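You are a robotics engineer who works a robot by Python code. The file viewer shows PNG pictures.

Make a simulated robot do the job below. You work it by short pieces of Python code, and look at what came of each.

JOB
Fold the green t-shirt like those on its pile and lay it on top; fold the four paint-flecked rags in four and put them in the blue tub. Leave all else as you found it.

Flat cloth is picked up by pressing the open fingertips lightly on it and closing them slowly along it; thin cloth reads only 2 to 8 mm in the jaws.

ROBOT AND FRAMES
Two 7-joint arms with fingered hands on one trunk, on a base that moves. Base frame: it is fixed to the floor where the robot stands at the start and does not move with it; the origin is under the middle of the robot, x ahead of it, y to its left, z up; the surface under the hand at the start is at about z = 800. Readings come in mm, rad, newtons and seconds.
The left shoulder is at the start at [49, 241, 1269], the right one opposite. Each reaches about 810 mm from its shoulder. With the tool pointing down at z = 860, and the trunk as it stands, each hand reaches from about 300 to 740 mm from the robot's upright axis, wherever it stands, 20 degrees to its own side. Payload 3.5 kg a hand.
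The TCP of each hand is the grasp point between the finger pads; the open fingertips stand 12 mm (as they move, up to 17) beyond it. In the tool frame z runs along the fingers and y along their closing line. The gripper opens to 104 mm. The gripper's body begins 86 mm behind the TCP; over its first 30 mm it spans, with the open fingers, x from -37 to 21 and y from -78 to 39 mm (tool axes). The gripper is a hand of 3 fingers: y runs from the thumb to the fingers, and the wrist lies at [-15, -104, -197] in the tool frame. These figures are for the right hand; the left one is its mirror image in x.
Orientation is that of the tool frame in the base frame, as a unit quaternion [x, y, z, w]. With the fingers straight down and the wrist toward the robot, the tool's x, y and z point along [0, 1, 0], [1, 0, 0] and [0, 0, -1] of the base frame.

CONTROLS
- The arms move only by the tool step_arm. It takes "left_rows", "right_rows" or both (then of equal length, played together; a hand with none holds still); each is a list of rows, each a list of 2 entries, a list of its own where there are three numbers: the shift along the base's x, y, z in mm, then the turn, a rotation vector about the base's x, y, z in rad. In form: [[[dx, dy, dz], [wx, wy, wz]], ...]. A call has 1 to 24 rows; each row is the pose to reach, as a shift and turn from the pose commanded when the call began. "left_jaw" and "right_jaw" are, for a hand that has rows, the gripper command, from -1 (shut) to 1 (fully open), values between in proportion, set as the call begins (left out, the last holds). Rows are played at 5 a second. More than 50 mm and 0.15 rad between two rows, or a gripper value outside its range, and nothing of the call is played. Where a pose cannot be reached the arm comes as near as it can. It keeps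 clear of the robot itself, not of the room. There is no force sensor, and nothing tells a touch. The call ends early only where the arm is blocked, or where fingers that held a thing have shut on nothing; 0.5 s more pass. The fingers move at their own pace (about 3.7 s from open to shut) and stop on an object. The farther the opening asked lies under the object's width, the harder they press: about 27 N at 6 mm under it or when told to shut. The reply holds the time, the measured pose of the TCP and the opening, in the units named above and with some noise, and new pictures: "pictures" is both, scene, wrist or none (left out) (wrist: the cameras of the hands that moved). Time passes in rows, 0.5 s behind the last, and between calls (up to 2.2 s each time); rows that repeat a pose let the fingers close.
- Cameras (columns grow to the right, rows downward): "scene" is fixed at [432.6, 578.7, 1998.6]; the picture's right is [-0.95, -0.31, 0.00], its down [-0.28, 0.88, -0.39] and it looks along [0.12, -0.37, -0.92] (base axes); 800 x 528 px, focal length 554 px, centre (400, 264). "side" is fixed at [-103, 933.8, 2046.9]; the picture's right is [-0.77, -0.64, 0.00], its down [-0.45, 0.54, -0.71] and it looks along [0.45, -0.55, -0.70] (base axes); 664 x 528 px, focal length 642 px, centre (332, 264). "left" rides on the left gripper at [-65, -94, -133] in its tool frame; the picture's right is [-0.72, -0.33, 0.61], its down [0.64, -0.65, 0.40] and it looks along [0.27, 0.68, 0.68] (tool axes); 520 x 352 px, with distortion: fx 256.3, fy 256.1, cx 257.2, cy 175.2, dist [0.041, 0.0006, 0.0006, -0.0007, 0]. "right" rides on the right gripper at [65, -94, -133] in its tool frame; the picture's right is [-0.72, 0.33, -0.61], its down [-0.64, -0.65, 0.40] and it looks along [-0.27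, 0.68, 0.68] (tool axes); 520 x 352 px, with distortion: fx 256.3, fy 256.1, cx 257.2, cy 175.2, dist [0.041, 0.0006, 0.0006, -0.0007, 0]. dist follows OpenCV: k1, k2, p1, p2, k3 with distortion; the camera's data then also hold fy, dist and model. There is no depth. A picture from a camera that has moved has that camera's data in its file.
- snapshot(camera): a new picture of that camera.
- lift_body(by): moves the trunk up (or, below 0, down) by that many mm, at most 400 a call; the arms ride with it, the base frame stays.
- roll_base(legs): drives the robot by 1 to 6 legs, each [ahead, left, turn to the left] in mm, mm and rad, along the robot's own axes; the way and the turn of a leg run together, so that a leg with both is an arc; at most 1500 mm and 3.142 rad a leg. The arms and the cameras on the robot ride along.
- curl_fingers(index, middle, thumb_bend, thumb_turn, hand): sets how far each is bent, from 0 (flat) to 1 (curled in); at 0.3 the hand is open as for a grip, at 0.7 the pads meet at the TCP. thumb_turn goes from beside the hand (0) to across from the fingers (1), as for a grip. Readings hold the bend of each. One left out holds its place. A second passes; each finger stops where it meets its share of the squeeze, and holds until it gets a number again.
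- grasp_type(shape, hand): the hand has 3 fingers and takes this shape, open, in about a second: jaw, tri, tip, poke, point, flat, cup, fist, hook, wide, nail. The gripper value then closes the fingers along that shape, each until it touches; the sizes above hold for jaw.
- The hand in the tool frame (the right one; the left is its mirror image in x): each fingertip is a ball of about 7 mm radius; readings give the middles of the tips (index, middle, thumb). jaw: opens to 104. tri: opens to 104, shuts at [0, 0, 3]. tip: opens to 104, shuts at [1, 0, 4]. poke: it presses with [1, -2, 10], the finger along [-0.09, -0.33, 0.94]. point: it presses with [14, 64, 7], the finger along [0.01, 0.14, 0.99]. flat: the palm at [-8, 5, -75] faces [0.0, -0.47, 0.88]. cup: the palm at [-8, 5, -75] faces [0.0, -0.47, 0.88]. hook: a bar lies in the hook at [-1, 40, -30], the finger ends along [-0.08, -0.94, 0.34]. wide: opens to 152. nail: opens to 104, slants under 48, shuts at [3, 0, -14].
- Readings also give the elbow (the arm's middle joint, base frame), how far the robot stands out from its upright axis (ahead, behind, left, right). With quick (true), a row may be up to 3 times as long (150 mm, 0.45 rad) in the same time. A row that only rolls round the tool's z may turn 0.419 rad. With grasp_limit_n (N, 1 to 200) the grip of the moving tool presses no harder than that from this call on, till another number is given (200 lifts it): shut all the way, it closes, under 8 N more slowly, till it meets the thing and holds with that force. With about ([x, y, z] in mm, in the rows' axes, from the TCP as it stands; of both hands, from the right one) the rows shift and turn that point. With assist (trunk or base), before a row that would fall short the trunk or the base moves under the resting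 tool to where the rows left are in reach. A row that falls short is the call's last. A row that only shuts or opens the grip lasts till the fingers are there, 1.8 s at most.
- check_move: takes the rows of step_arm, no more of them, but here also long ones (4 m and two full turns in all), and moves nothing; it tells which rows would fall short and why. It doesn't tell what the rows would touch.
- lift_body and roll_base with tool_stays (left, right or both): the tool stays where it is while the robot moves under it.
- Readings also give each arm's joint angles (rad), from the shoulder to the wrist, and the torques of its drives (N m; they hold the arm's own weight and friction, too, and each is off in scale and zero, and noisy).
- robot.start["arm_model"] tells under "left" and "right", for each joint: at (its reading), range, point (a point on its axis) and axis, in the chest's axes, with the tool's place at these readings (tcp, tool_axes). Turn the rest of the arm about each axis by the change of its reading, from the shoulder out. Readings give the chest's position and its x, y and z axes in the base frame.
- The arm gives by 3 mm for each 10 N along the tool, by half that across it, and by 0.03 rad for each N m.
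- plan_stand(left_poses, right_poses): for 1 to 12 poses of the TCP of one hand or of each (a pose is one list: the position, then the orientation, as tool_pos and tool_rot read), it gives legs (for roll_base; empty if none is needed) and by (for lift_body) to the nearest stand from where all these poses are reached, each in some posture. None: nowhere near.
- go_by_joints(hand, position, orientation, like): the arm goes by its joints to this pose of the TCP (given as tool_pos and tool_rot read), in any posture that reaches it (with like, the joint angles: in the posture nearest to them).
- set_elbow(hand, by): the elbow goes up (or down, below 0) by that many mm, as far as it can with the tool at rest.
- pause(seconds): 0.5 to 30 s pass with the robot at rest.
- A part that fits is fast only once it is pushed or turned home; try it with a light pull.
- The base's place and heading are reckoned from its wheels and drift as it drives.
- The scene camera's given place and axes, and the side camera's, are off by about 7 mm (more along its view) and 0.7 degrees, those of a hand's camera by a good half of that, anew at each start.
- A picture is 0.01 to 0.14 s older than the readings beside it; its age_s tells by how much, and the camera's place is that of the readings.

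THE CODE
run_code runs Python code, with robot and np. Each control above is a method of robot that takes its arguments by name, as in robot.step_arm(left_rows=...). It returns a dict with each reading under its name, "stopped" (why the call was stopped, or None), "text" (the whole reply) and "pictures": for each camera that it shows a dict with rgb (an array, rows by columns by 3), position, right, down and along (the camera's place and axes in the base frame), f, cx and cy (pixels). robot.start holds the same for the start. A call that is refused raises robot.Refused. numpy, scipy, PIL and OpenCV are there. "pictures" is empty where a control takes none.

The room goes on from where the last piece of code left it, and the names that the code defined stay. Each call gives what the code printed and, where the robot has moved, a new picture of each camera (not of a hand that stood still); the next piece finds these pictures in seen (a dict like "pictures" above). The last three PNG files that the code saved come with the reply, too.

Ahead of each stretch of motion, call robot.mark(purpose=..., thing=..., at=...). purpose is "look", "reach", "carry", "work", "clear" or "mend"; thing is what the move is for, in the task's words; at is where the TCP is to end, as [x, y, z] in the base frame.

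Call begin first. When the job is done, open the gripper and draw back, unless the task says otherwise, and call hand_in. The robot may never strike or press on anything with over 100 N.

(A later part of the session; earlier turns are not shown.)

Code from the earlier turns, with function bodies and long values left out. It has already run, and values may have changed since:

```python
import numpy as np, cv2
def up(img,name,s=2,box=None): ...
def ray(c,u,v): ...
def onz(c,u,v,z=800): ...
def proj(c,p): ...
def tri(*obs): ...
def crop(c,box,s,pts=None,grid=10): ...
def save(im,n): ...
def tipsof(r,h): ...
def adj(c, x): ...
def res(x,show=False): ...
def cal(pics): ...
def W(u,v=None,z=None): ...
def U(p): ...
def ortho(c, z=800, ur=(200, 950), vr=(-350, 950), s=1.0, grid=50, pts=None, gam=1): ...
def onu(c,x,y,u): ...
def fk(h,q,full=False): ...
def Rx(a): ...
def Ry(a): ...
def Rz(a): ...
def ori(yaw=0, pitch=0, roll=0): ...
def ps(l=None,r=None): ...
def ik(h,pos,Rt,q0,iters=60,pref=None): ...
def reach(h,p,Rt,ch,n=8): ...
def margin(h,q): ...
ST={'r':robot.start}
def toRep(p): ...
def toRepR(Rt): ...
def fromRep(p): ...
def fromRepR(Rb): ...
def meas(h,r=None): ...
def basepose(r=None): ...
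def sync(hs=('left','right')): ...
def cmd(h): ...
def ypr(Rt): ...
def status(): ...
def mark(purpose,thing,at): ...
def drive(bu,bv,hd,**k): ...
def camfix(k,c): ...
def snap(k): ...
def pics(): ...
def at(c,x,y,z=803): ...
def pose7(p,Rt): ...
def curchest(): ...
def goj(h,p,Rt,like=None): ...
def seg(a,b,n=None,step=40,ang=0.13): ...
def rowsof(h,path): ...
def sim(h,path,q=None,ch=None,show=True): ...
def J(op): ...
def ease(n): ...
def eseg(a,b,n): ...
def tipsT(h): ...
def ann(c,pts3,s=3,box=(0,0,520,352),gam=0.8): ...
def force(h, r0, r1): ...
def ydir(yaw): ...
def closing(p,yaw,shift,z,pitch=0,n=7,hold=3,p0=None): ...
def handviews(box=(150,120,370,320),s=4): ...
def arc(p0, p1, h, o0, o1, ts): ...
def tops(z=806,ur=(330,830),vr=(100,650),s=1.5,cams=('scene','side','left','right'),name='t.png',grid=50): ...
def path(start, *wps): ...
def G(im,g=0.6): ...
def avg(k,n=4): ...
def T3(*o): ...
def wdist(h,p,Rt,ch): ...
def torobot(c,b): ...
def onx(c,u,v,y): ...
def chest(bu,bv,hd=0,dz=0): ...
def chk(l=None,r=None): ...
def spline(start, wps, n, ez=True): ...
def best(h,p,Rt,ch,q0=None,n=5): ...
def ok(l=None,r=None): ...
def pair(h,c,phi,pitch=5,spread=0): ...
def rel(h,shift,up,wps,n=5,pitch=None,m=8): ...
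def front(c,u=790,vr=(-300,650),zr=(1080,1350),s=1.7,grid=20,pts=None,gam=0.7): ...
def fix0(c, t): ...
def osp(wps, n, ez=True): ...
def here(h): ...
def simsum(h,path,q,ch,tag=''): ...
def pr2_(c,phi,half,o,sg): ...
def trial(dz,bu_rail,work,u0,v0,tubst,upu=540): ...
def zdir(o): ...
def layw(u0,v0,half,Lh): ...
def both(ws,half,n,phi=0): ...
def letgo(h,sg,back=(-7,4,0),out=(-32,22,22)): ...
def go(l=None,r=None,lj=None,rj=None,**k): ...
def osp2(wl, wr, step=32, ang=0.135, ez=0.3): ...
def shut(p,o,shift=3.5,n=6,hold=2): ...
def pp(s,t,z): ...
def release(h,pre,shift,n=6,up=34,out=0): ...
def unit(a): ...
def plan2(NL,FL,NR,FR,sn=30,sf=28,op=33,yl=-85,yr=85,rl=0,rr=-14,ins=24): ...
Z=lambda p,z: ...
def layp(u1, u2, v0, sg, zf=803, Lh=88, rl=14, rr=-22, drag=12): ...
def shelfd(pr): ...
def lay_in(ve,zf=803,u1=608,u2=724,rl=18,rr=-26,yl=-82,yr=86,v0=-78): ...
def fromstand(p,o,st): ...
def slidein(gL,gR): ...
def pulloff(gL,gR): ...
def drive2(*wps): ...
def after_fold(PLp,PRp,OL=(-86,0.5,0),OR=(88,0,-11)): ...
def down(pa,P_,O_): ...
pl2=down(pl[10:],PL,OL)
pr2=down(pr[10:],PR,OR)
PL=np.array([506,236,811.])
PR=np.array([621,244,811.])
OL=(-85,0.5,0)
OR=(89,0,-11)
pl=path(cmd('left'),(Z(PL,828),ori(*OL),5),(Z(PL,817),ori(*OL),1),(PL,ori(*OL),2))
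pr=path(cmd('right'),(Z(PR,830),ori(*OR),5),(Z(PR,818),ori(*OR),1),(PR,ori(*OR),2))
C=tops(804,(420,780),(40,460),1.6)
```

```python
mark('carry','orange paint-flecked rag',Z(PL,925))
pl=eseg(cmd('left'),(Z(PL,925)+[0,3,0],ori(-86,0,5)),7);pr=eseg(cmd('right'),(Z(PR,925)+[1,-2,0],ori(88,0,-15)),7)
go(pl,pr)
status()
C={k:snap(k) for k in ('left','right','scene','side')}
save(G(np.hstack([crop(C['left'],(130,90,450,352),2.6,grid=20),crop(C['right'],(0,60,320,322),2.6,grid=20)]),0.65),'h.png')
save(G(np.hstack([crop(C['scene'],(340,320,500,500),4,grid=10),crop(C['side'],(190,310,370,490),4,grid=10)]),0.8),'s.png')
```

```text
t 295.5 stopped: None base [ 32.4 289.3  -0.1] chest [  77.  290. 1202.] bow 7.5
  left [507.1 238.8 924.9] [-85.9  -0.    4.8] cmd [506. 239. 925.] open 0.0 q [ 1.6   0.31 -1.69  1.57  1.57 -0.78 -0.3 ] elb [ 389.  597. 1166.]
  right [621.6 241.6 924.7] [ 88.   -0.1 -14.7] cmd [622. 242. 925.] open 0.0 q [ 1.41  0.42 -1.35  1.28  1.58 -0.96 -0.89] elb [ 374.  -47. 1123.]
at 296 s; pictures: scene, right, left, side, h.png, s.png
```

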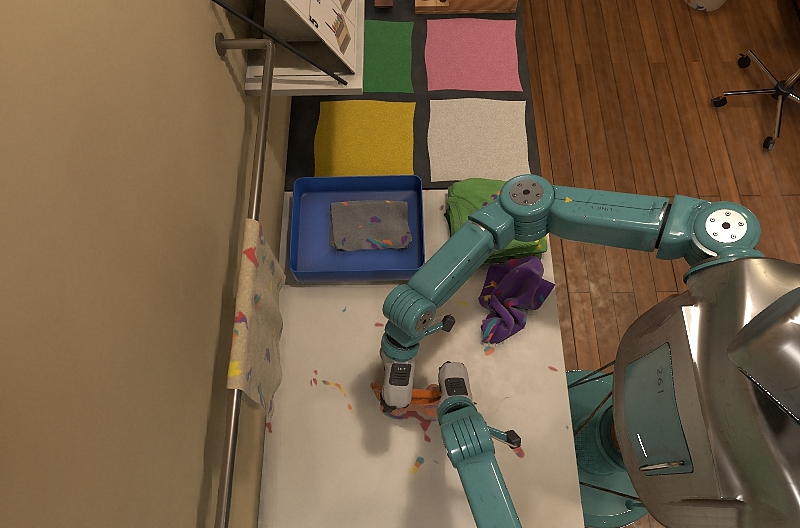

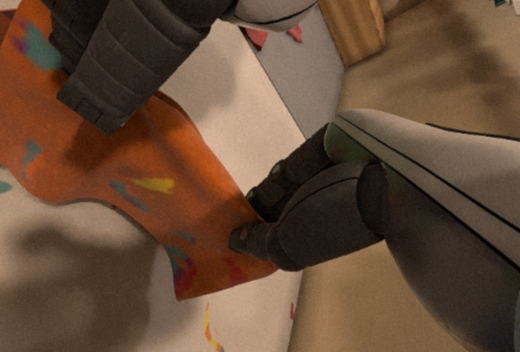

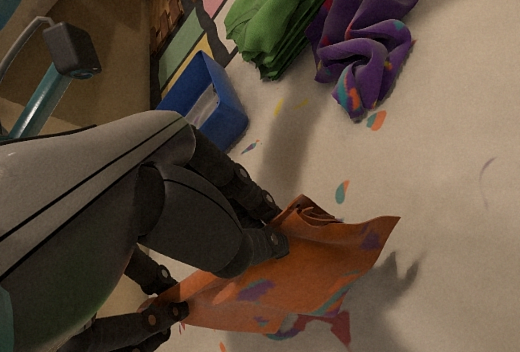

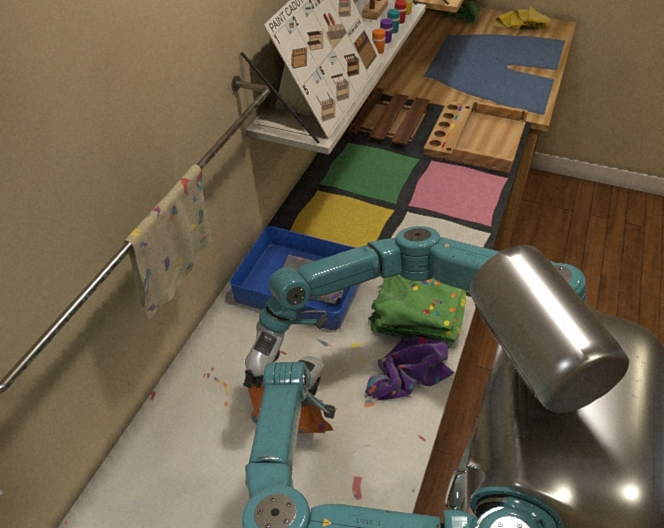

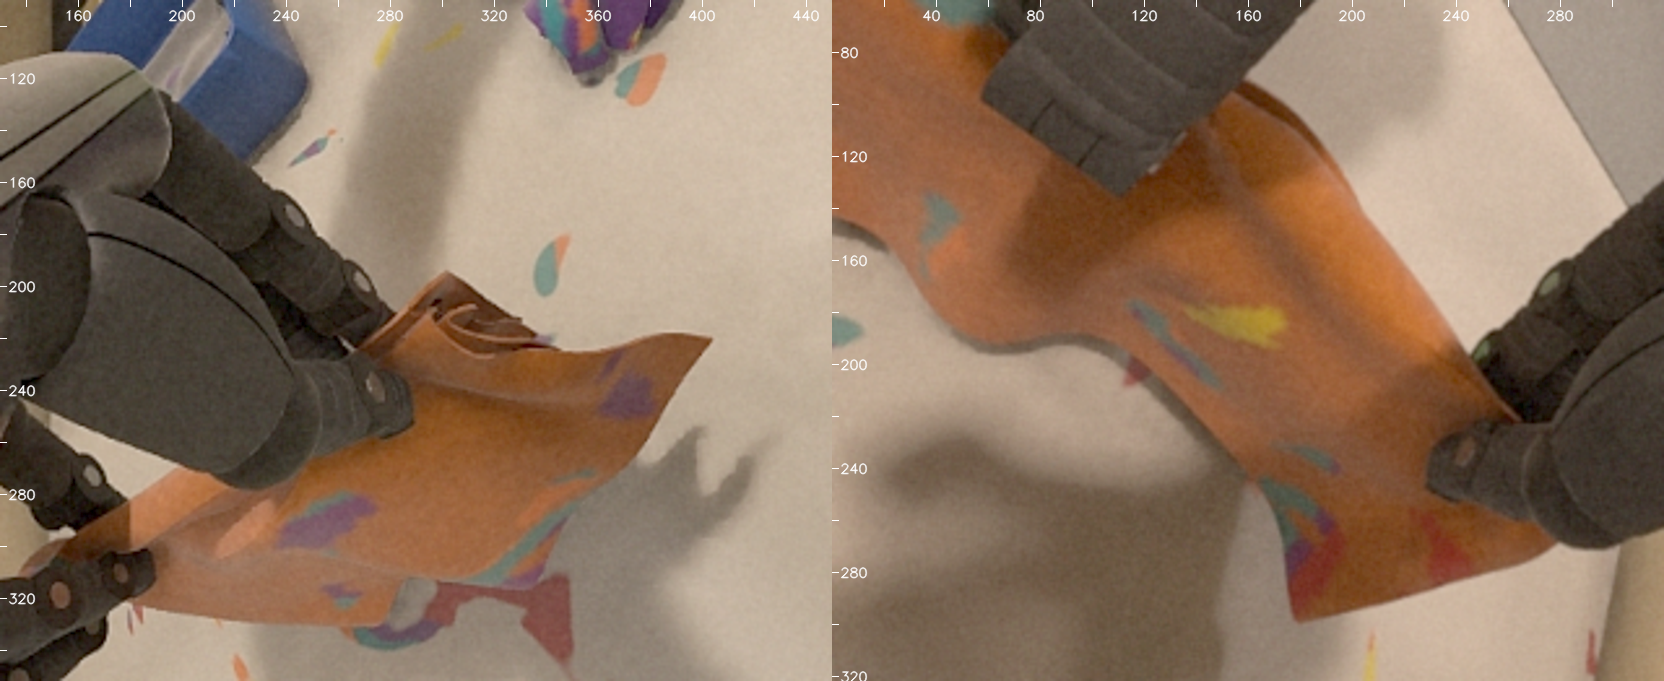

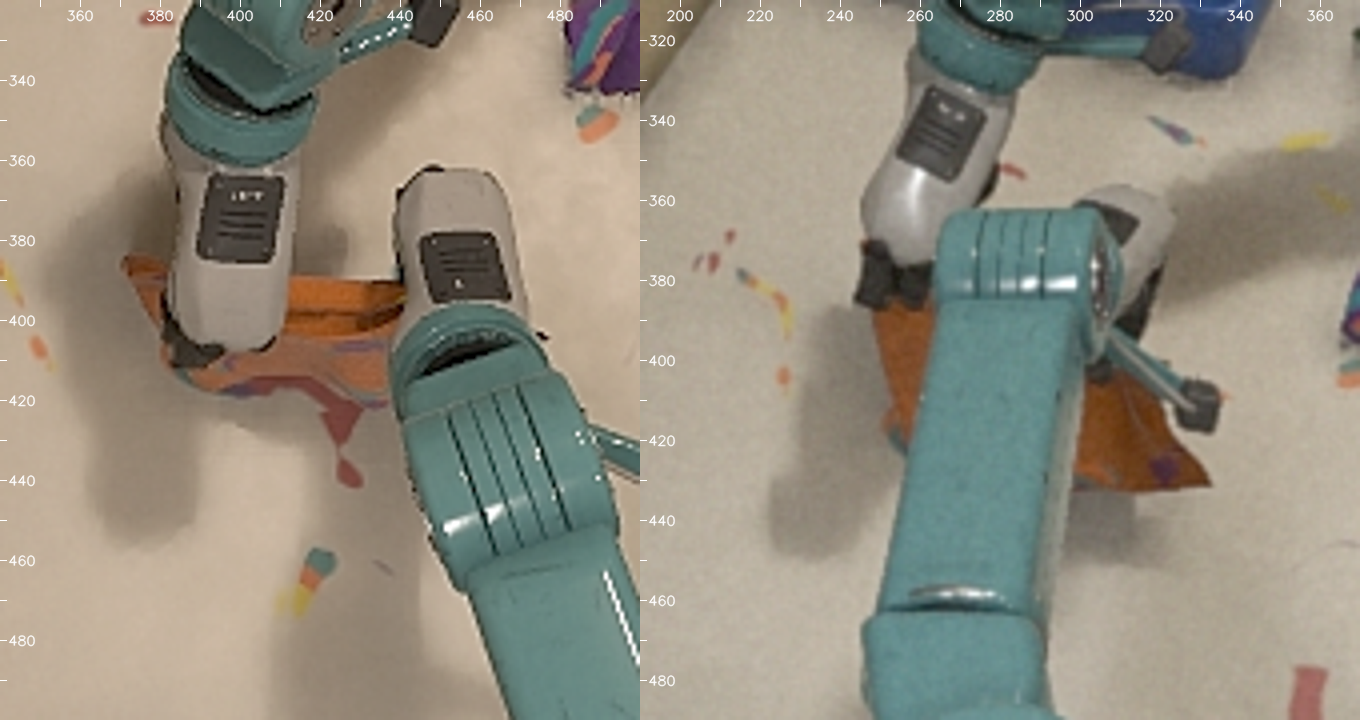

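```python
print(T3((C['left'],404,220),(C['side'],333,432)),T3((C['right'],177,299),(C['left'],300,195)) if False else '')
def lay2(ve,ze,u1,u2,rl=15,rr=-28,yl=-83,yr=86,v0=-80,z0=899):
    W_=[(v0,z0,3),(v0+(ve-v0)*0.36,z0+(ze-z0)*0.42,6),(v0+(ve-v0)*0.72,z0+(ze-z0)*0.8,8),(ve,ze,9)]
    return [([u1,v,z],(yl,-p,rl)) for v,z,p in W_],[([u2,v,z+3],(yr,p,rr)) for v,z,p in W_]
q={h:np.array(ST['r'][h+'_joint angles']) for h in ('left','right')}
for st in ((48,-45,0),(48,-55,0),(48,-55,3),(48,-75,3),(48,-75,5)):
    wl,wr=lay2(-138,838,630,746)
    wl.append((np.array(wl[-1][0])+[0,-32,4],wl[-1][1]));wr.append((np.array(wr[-1][0])+[0,-32,4],wr[-1][1]))
    pl,pr=osp2(wl,wr);ch=chest(*st,-70)
    pl=[(np.array(wl[0][0],float),ori(*wl[0][1]))]*6+pl;pr=[(np.array(wr[0][0],float),ori(*wr[0][1]))]*6+pr
    simsum('left',pl,q['left'],ch,str(st));simsum('right',pr,q['right'],ch,str(st));print('   shelf',shelfd(pr),fromstand(*wl[0],st),fromstand(*wr[0],st))
```

```text
(array([444.5, 252.4, 844.5]), [0.3, 0.3]) 
(48, -45, 0) left err 0 margin 0.11 at 9 / 10 [ 1.43 -0.3  -1.69  0.52  1.61 -0.8  -0.78] end [ 1.43 -0.3  -1.69  0.52  1.61 -0.8  -0.78] elbow zmin [ 385.   80. 1120.]
(48, -45, 0) right err 0 margin 0.46 at 8 / 10 [ 1.24  0.18 -1.04  0.49  1.84 -0.8  -1.82] end [ 1.24  0.24 -1.03  0.53  1.86 -0.84 -1.83] elbow zmin [ 391. -314. 1077.]
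   shelf 117 (array([614.34, 253.38, 899.  ]), (np.float64(-83.09343353218297), -3, 15)) (array([730.34, 253.19, 902.  ]), (np.float64(85.90656646781703), 3, -28))
(48, -55, 0) left err 0 margin 0.16 at 9 / 10 [ 1.44 -0.24 -1.7   0.62  1.59 -0.79 -0.73] end [ 1.44 -0.24 -1.7   0.62  1.59 -0.79 -0.73] elbow zmin [ 392.   87. 1121.]
(48, -55, 0) right err 0 margin 0.45 at 8 / 10 [ 1.24  0.16 -1.05  0.49  1.83 -0.79 -1.81] end [ 1.24  0.22 -1.04  0.53  1.84 -0.82 -1.81] elbow zmin [ 390. -337. 1077.]
   shelf 117 (array([614.36, 263.38, 899.  ]), (np.float64(-83.09343353218297), -3, 15)) (array([730.36, 263.19, 902.  ]), (np.float64(85.90656646781703), 3, -28))
(48, -55, 3) left err 2 margin 0.03 at 9 / 10 [ 1.4  -0.37 -1.57  0.42  1.54 -0.83 -0.88] end [ 1.4  -0.37 -1.57  0.42  1.54 -0.83 -0.88] elbow zmin [ 368.   66. 1117.]
(48, -55, 3) right err 0 margin 0.64 at 4 / 10 [ 1.37  0.24 -1.26  0.83  1.58 -0.75 -1.25] end [ 1.19  0.36 -1.06  0.72  1.83 -0.78 -1.7 ] elbow zmin [ 396. -345. 1067.]
   shelf 117 (array([612.2 , 232.96, 899.  ]), (np.float64(-86.09343353218297), -3, 15)) (array([728.03, 226.7 , 902.  ]), (np.float64(82.90656646781703), 3, -28))
(48, -75, 3) left err 0 margin 0.13 at 9 / 10 [ 1.44 -0.27 -1.69  0.57  1.62 -0.8  -0.81] end [ 1.44 -0.27 -1.69  0.57  1.62 -0.8  -0.81] elbow zmin [ 390.  110. 1120.]
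(48, -75, 3) right err 0 margin 0.59 at 5 / 10 [ 1.37  0.18 -1.27  0.78  1.57 -0.74 -1.23] end [ 1.2   0.33 -1.07  0.72  1.8  -0.75 -1.67] elbow zmin [ 398. -352. 1068.]
   shelf 117 (array([613.28, 252.93, 899.  ]), (np.float64(-86.09343353218297), -3, 15)) (array([729.11, 246.67, 902.  ]), (np.float64(82.90656646781703), 3, -28))
(48, -75, 5) left err 1 margin 0.03 at 9 / 10 [ 1.4  -0.37 -1.58  0.42  1.57 -0.84 -0.93] end [ 1.4  -0.37 -1.58  0.42  1.57 -0.84 -0.93] elbow zmin [ 363.   57. 1117.]
(48, -75, 5) right err 0 margin 0.67 at 5 / 10 [ 1.36  0.27 -1.28  0.87  1.54 -0.72 -1.16] end [ 1.18  0.41 -1.09  0.81  1.79 -0.73 -1.61] elbow zmin [ 402. -365. 1065.]
   shelf 117 (array([611.66, 232.68, 899.  ]), (np.float64(-88.09343353218297), -3, 15)) (array([727.2 , 222.38, 902.  ]), (np.float64(80.90656646781703), 3, -28))
at 296 s; pictures: none, as the robot has not moved
```

```python
STAND=(50,-62,0)
wl,wr=lay2(-138,838,630,746,rl=17,v0=-74)
mark('carry','orange paint-flecked rag',(630,-138,838))
pl,pr=osp2([here('left'),fromstand(*wl[0],STAND)],[here('right'),fromstand(*wr[0],STAND)],step=22)
print(len(pl),ok(pl,pr))
go(pl,pr)
r=drive(*STAND);status()
C={k:snap(k) for k in ('left','right','scene','side')}
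tp=np.vstack([tipsT('left'),tipsT('right')])
save(G(np.hstack([crop(C['left'],(100,60,450,352),2.4,grid=0),crop(C['right'],(30,60,380,352),2.4,grid=0)]),0.65),'h.png')
save(G(np.hstack([crop(C['scene'],(280,170,460,340),4,pts=proj(C['scene'],np.array([W(*p) for p in tp])),grid=0),crop(C['side'],(220,190,400,360),4,pts=proj(C['side'],np.array([W(*p) for p in tp])),grid=0)]),0.8),'s.png')
```

```text
5 True
t 300.4 stopped: None base [ 47.4 -57.6  -0.3] chest [  95.  -57. 1201.] bow 7.5
  left [630.7 -75.9 897.8] [-83.7  -2.9  16.8] cmd [630.7 -75.9 897.8] open 0.0 q [ 1.56  0.26 -1.7   1.26  1.53 -0.72 -0.56] elb [ 411.  232. 1153.]
  right [745.9 -77.5 901.9] [ 85.2   3.2 -27.8] cmd [745.9 -77.5 901.9] open 0.0 q [ 1.38  0.08 -1.22  0.63  1.61 -0.77 -1.36] elb [ 403. -296. 1112.]
at 300 s; pictures: scene, right, left, side, h.png, s.png
```

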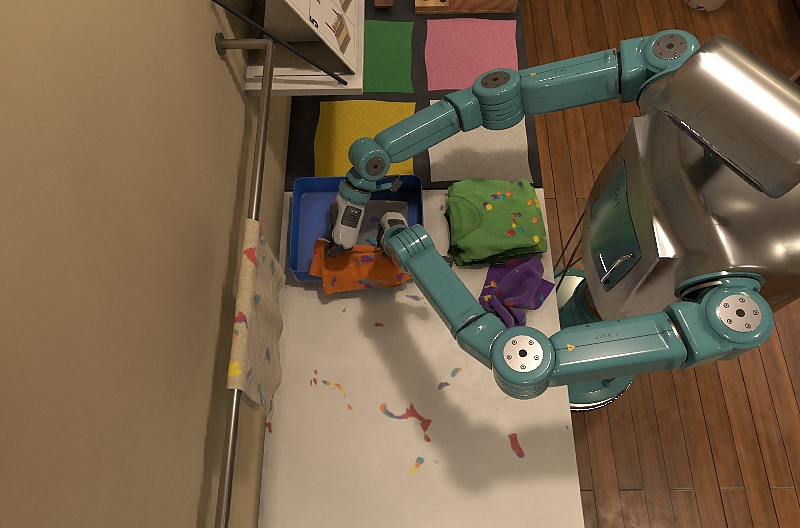

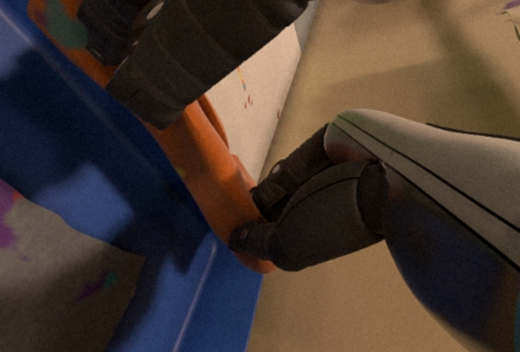

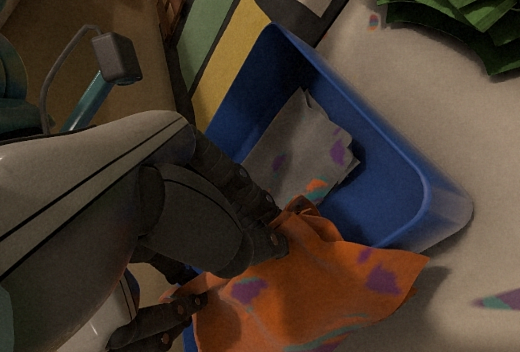

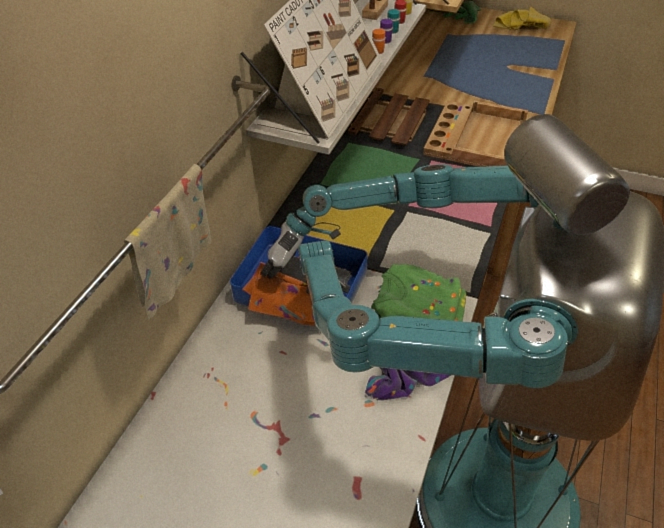

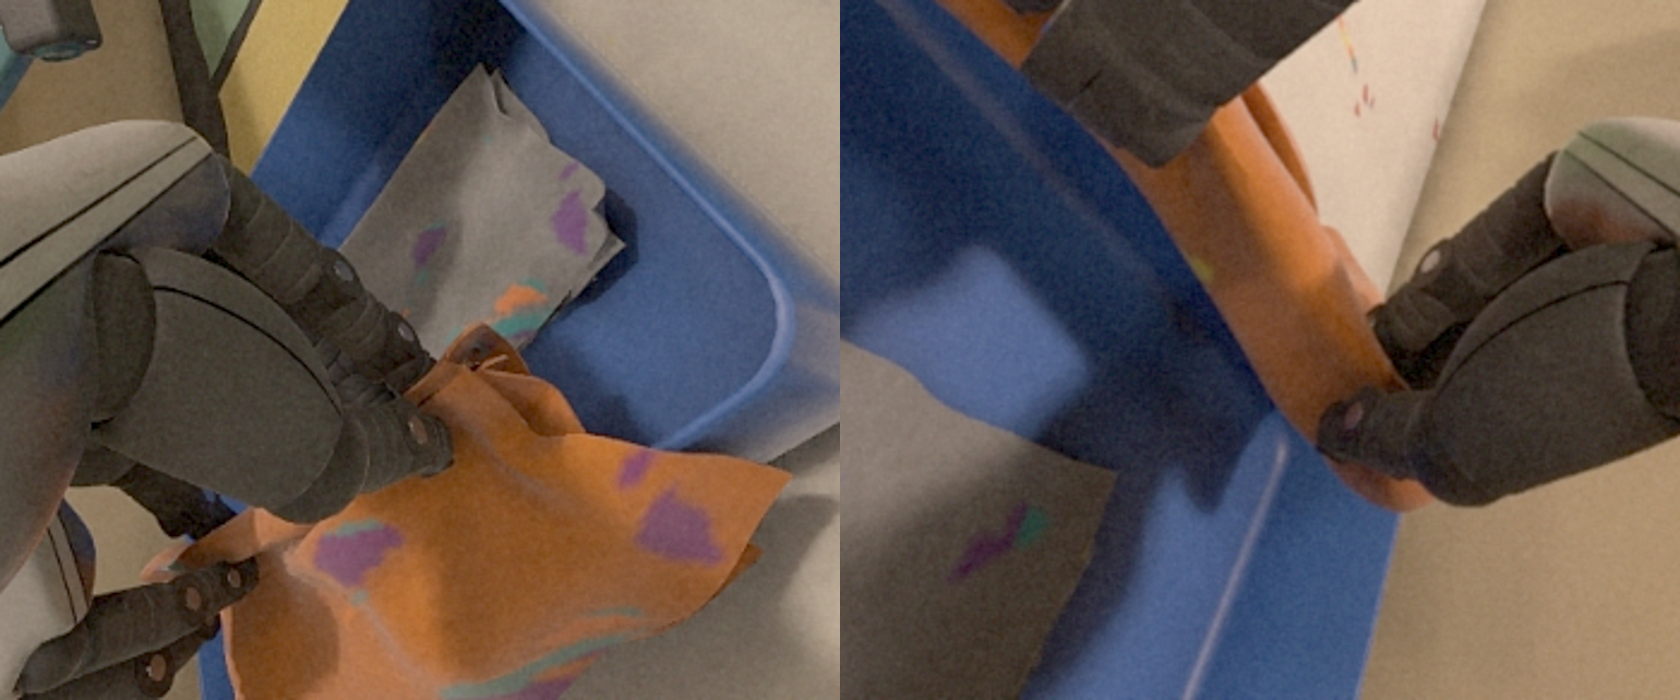

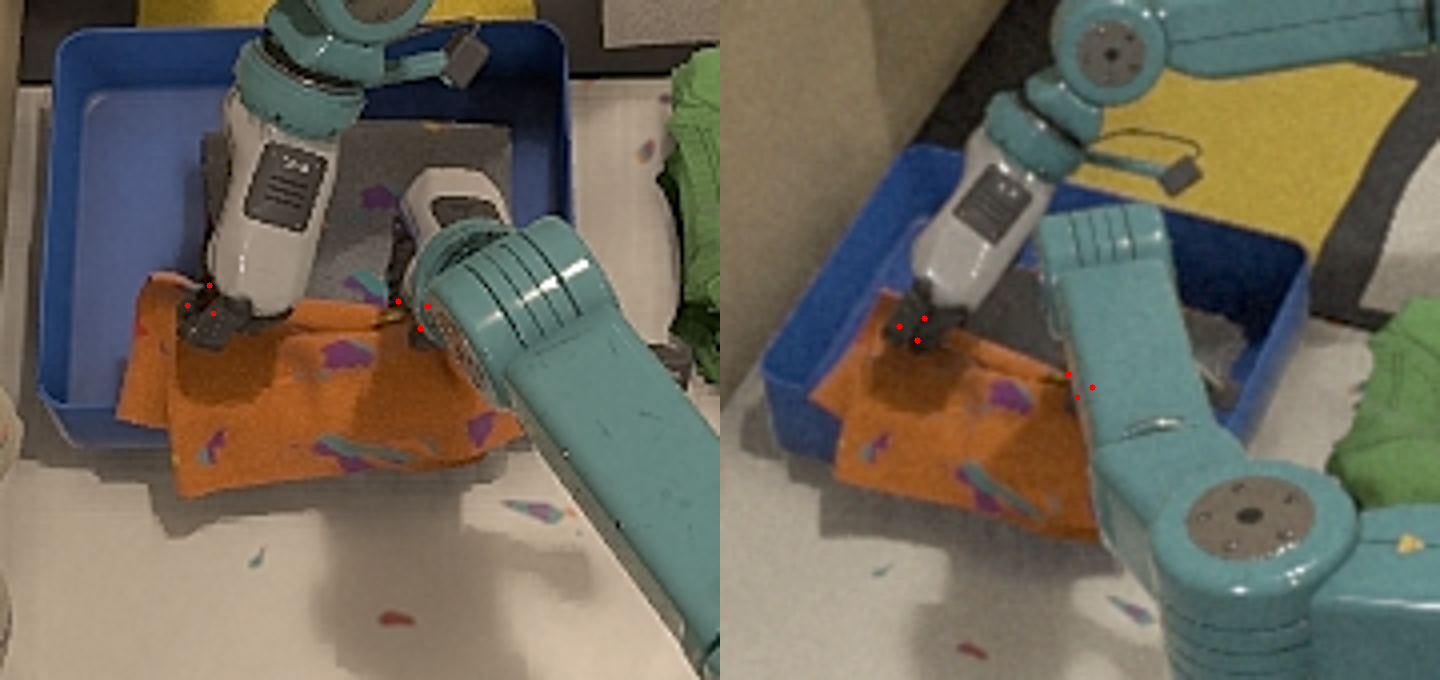

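```python
W_=[(-101,877,5),(-126,853,8),(-146,839,9)]
wl=[here('left')]+[([630,v,z],(-84,-p,17)) for v,z,p in W_];wr=[here('right')]+[([746,v,z+5],(87,p,-28)) for v,z,p in W_]
pl,pr=osp2(wl,wr,step=13)
print(len(pl),ok(pl,pr),shelfd(pr))
go(pl,pr);status()
C={k:snap(k) for k in ('left','right','scene','side')}
save(G(np.hstack([crop(C['left'],(100,60,450,352),2.4,grid=0),crop(C['right'],(30,60,380,352),2.4,grid=0)]),0.55),'h.png')
save(G(np.hstack([crop(C['scene'],(280,150,460,320),4,grid=0),crop(C['side'],(220,190,400,360),4,grid=0)]),0.7),'s.png')
```

```text
7 True 114
t 302.5 stopped: None base [ 47.4 -58.   -0.3] chest [  95.  -57. 1202.] bow 7.5
  left [ 630.  -145.7  839.4] [-83.9  -9.   17.2] cmd [ 630. -146.  839.] open 0.0 q [ 1.43 -0.08 -1.68  0.84  1.45 -0.77 -0.63] elb [ 402.  128. 1116.]
  right [ 745.3 -146.5  843.4] [ 87.1   9.  -28.3] cmd [ 746. -146.  844.] open 0.0 q [ 1.25  0.12 -0.98  0.42  1.81 -0.84 -1.87] elb [ 392. -311. 1081.]
at 303 s; pictures: scene, right, left, side, h.png, s.png
```

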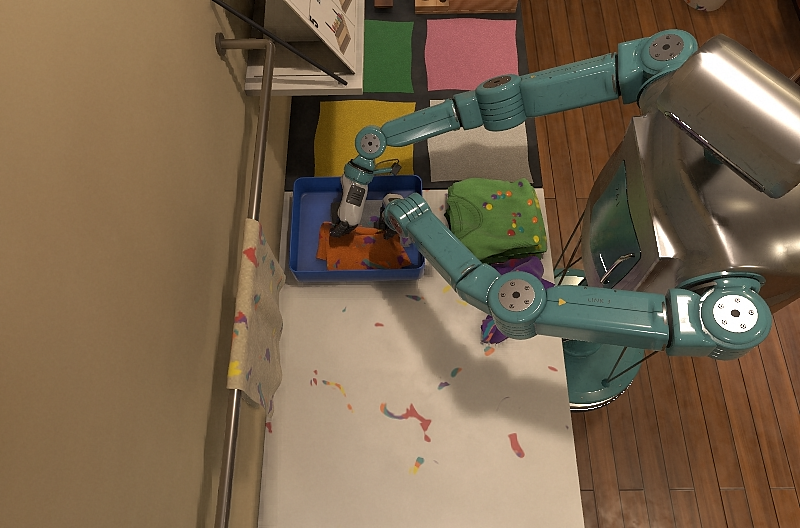

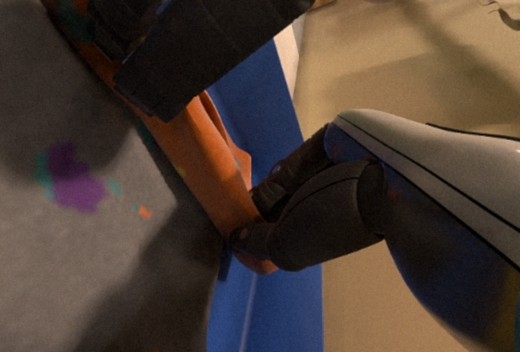

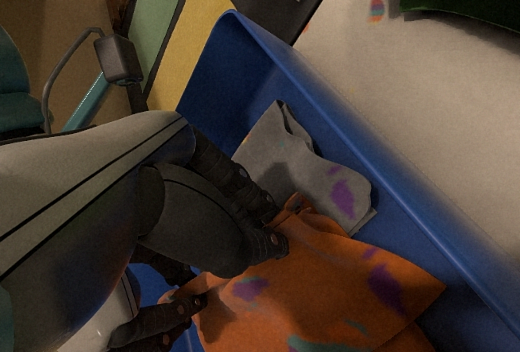

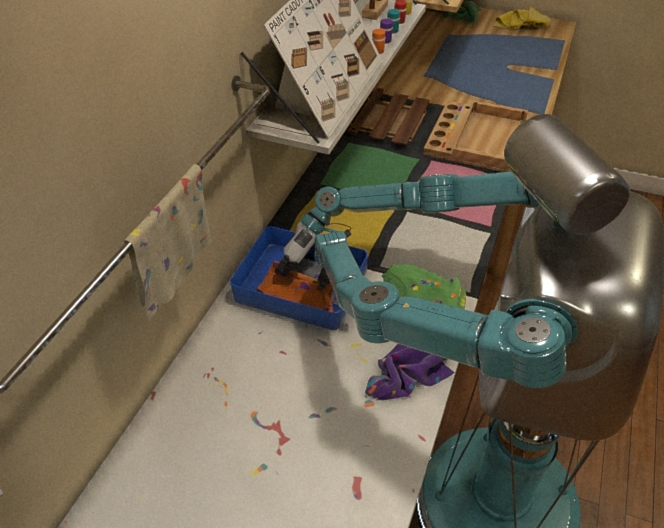

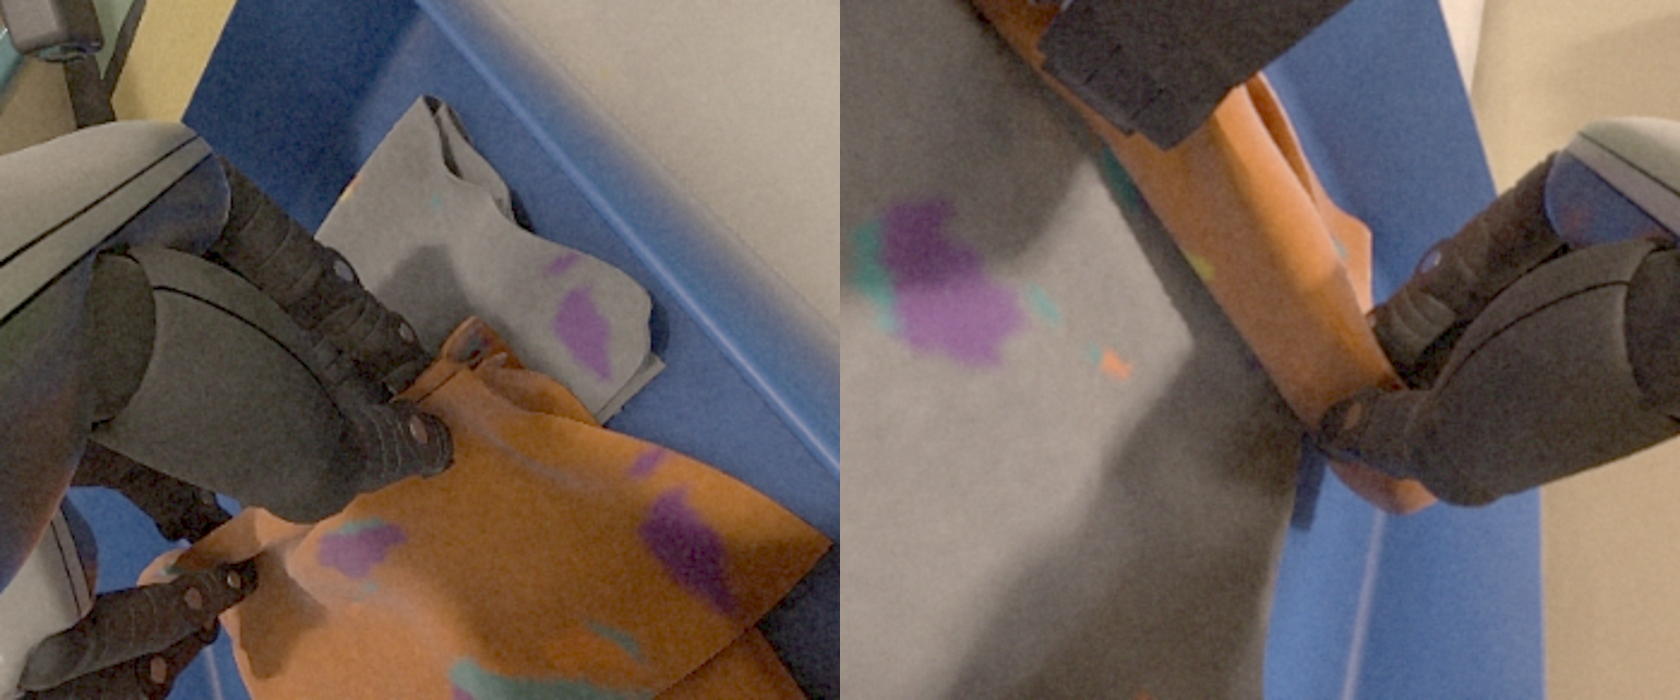

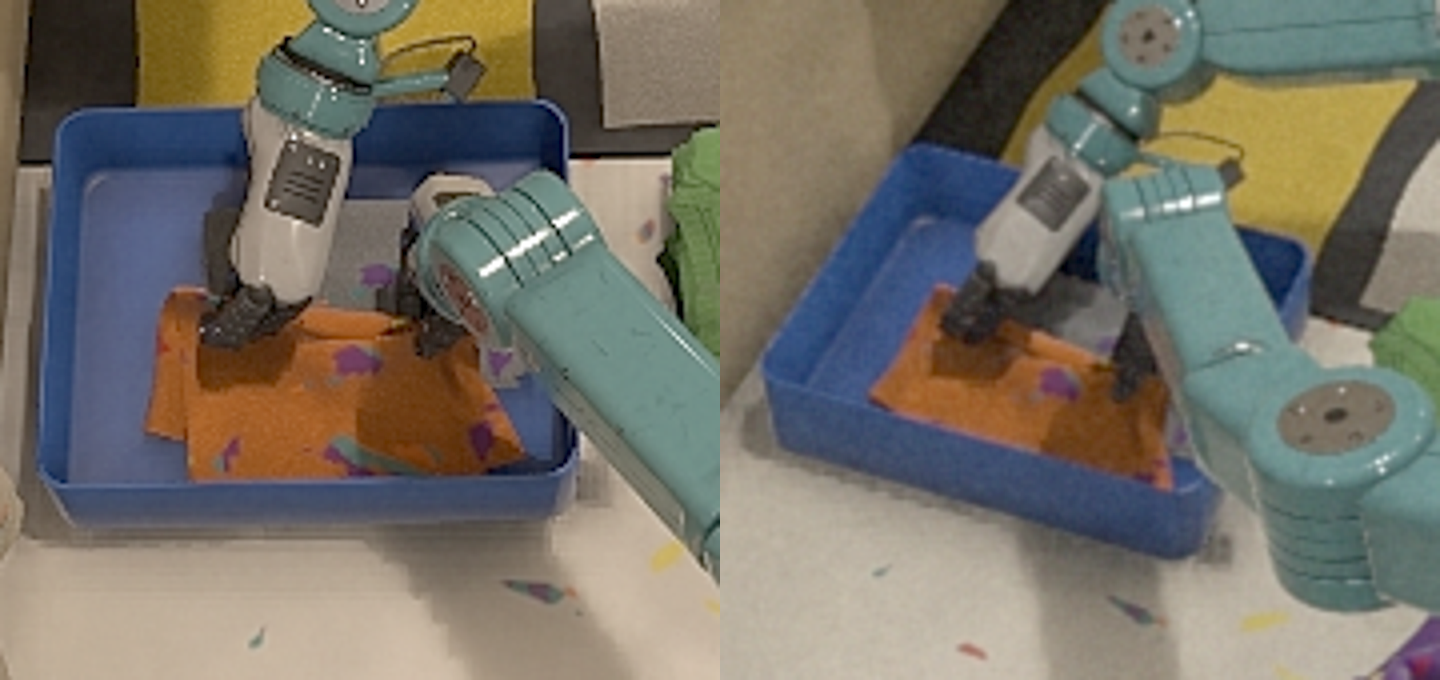

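```python
mark('clear','orange paint-flecked rag',(600,-160,925))
def rel_tub(ve,ze,u1,u2,rl=17,rr=-28,run=30,dz=5):
    W1=[(0,ve-run*0.45,ze-3,8),(0,ve-run,ze-1,6)]
    wl=[here('left')]+[([u1+d,v,z],(-83,-p,rl)) for d,v,z,p in W1];wr=[here('right')]+[([u2+d,v,z+dz],(87,p,rr)) for d,v,z,p in W1]
    pl=osp(wl,6);pr=osp(wr,6)
    W2=[(-1,ve-run-6,ze+20,5),(-8,ve-run-5,max(885,ze+48),5),(-32,ve-run+16,928,5)]
    pl2,pr2=osp2([wl[-1]]+[([u1+d,v,z],(-82,-p,rl)) for d,v,z,p in W2],[wr[-1]]+[([u2+d,v,z+dz*0.5],(86,p,rr)) for d,v,z,p in W2],step=18)
    return pl+pl2,pr+pr2
pl,pr=rel_tub(-146,838,630,746)
print(ok(pl,pr),shelfd(pr))
go(pl,pr,28,28);status()
C={k:snap(k) for k in ('left','right','scene','side')}
save(G(np.hstack([crop(C['left'],(100,60,450,352),2.4,grid=0),crop(C['right'],(0,60,350,352),2.4,grid=0)]),0.55),'h.png')
save(G(np.hstack([crop(C['scene'],(280,150,460,320),4,grid=0),crop(C['side'],(220,190,400,360),4,grid=0)]),0.7),'s.png')
```

```text
True 59
t 305.7 stopped: None base [ 47.4 -58.   -0.3] chest [  95.  -57. 1201.] bow 7.5
  left [ 597.9 -160.3  928.3] [-81.9  -4.9  17.2] cmd [ 598. -160.  928.] open 30.0 q [ 1.56  0.05 -1.6   1.24  1.31 -0.88 -0.28] elb [ 415.  169. 1156.]
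  right [ 713.4 -160.   930.2] [ 86.1   4.9 -28.1] cmd [ 714.  -160.   930.5] open 29.3 q [ 1.32  0.45 -1.18  1.12  1.58 -0.83 -1.22] elb [ 379. -406. 1103.]
at 306 s; pictures: scene, right, left, side, h.png, s.png
```

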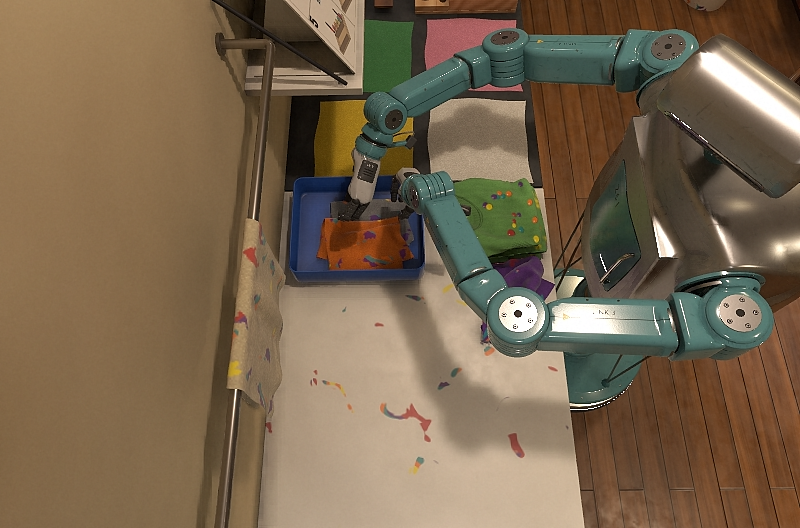

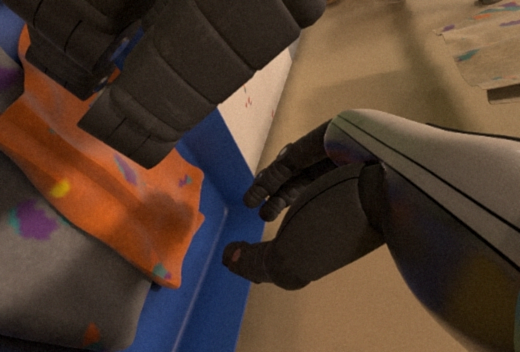

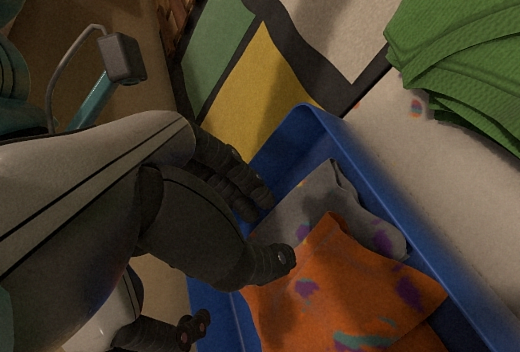

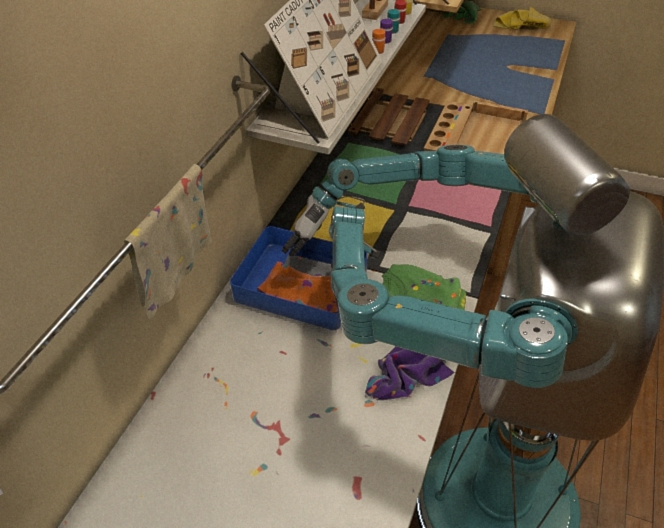

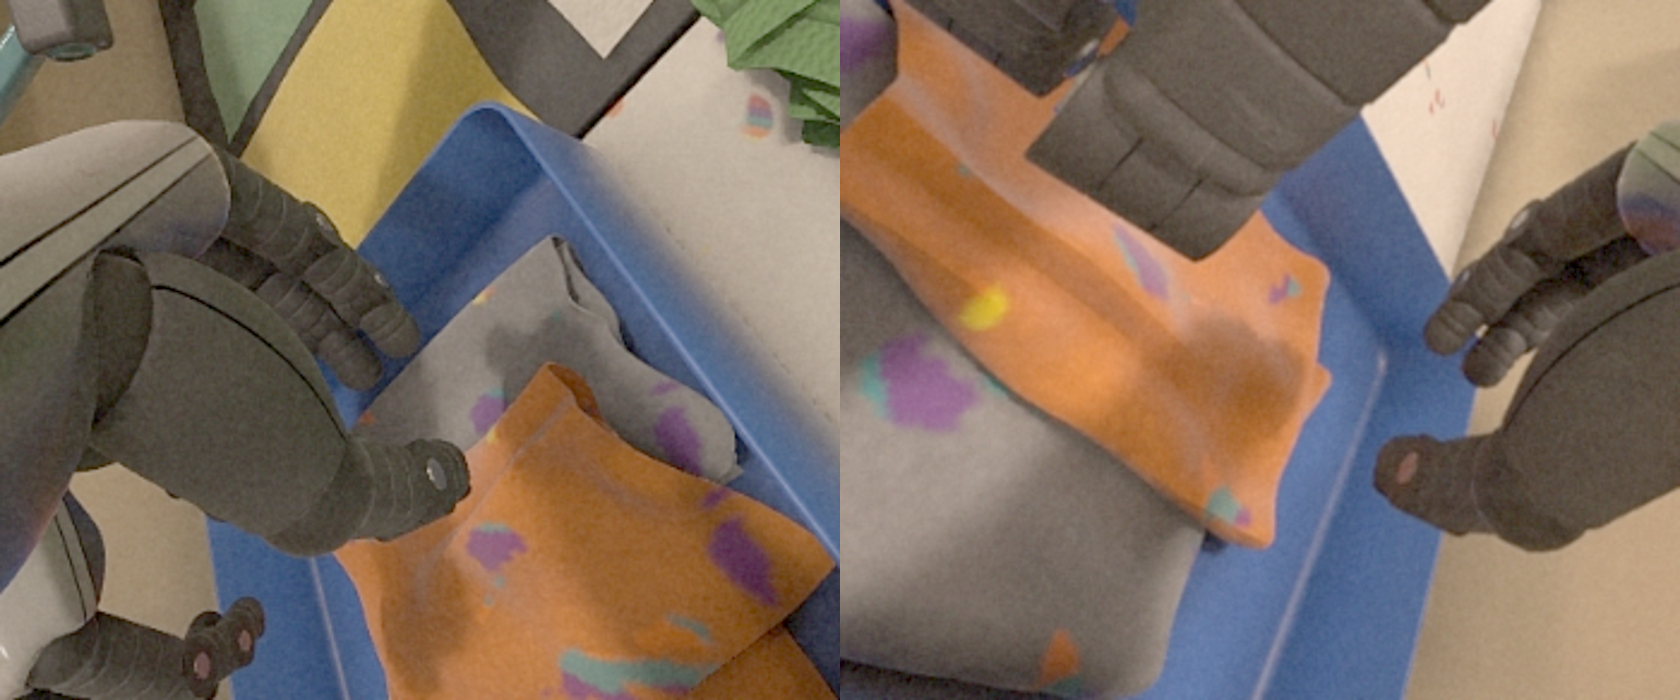

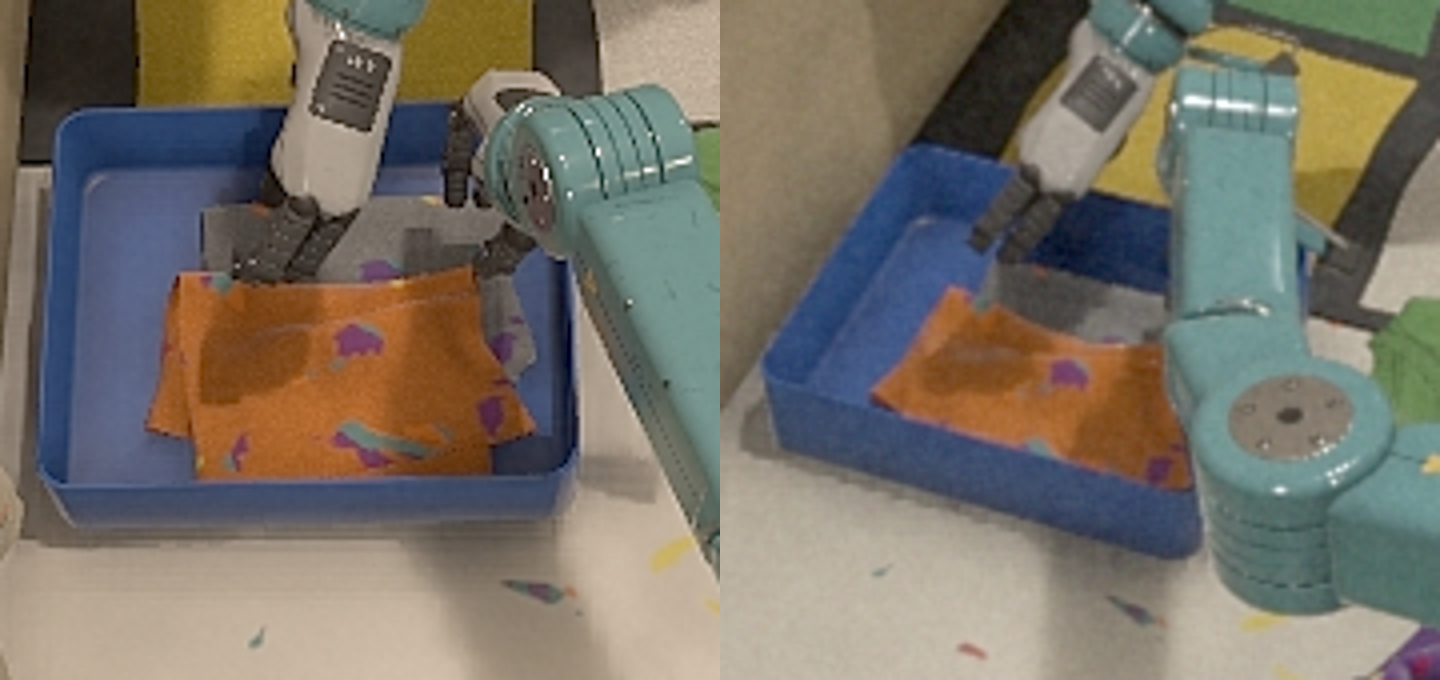

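```python
S=avg('scene',6);Sd=avg('side',6);L=avg('left',4);R_=avg('right',4)
save(np.vstack([np.hstack([ortho(c,818,(530,850),(-270,0),2.4,20,gam=0.6) for c in (S,Sd)]),np.hstack([ortho(c,818,(530,850),(-270,0),2.4,20,gam=0.55) for c in (L,R_)])]),'t.png')
save(G(np.hstack([crop(L,(230,180,500,352),3.2,grid=20),crop(R_,(0,120,270,292),3.2,grid=20)]),0.55),'h.png')
```

```text
at 306 s; pictures: t.png, h.png
```

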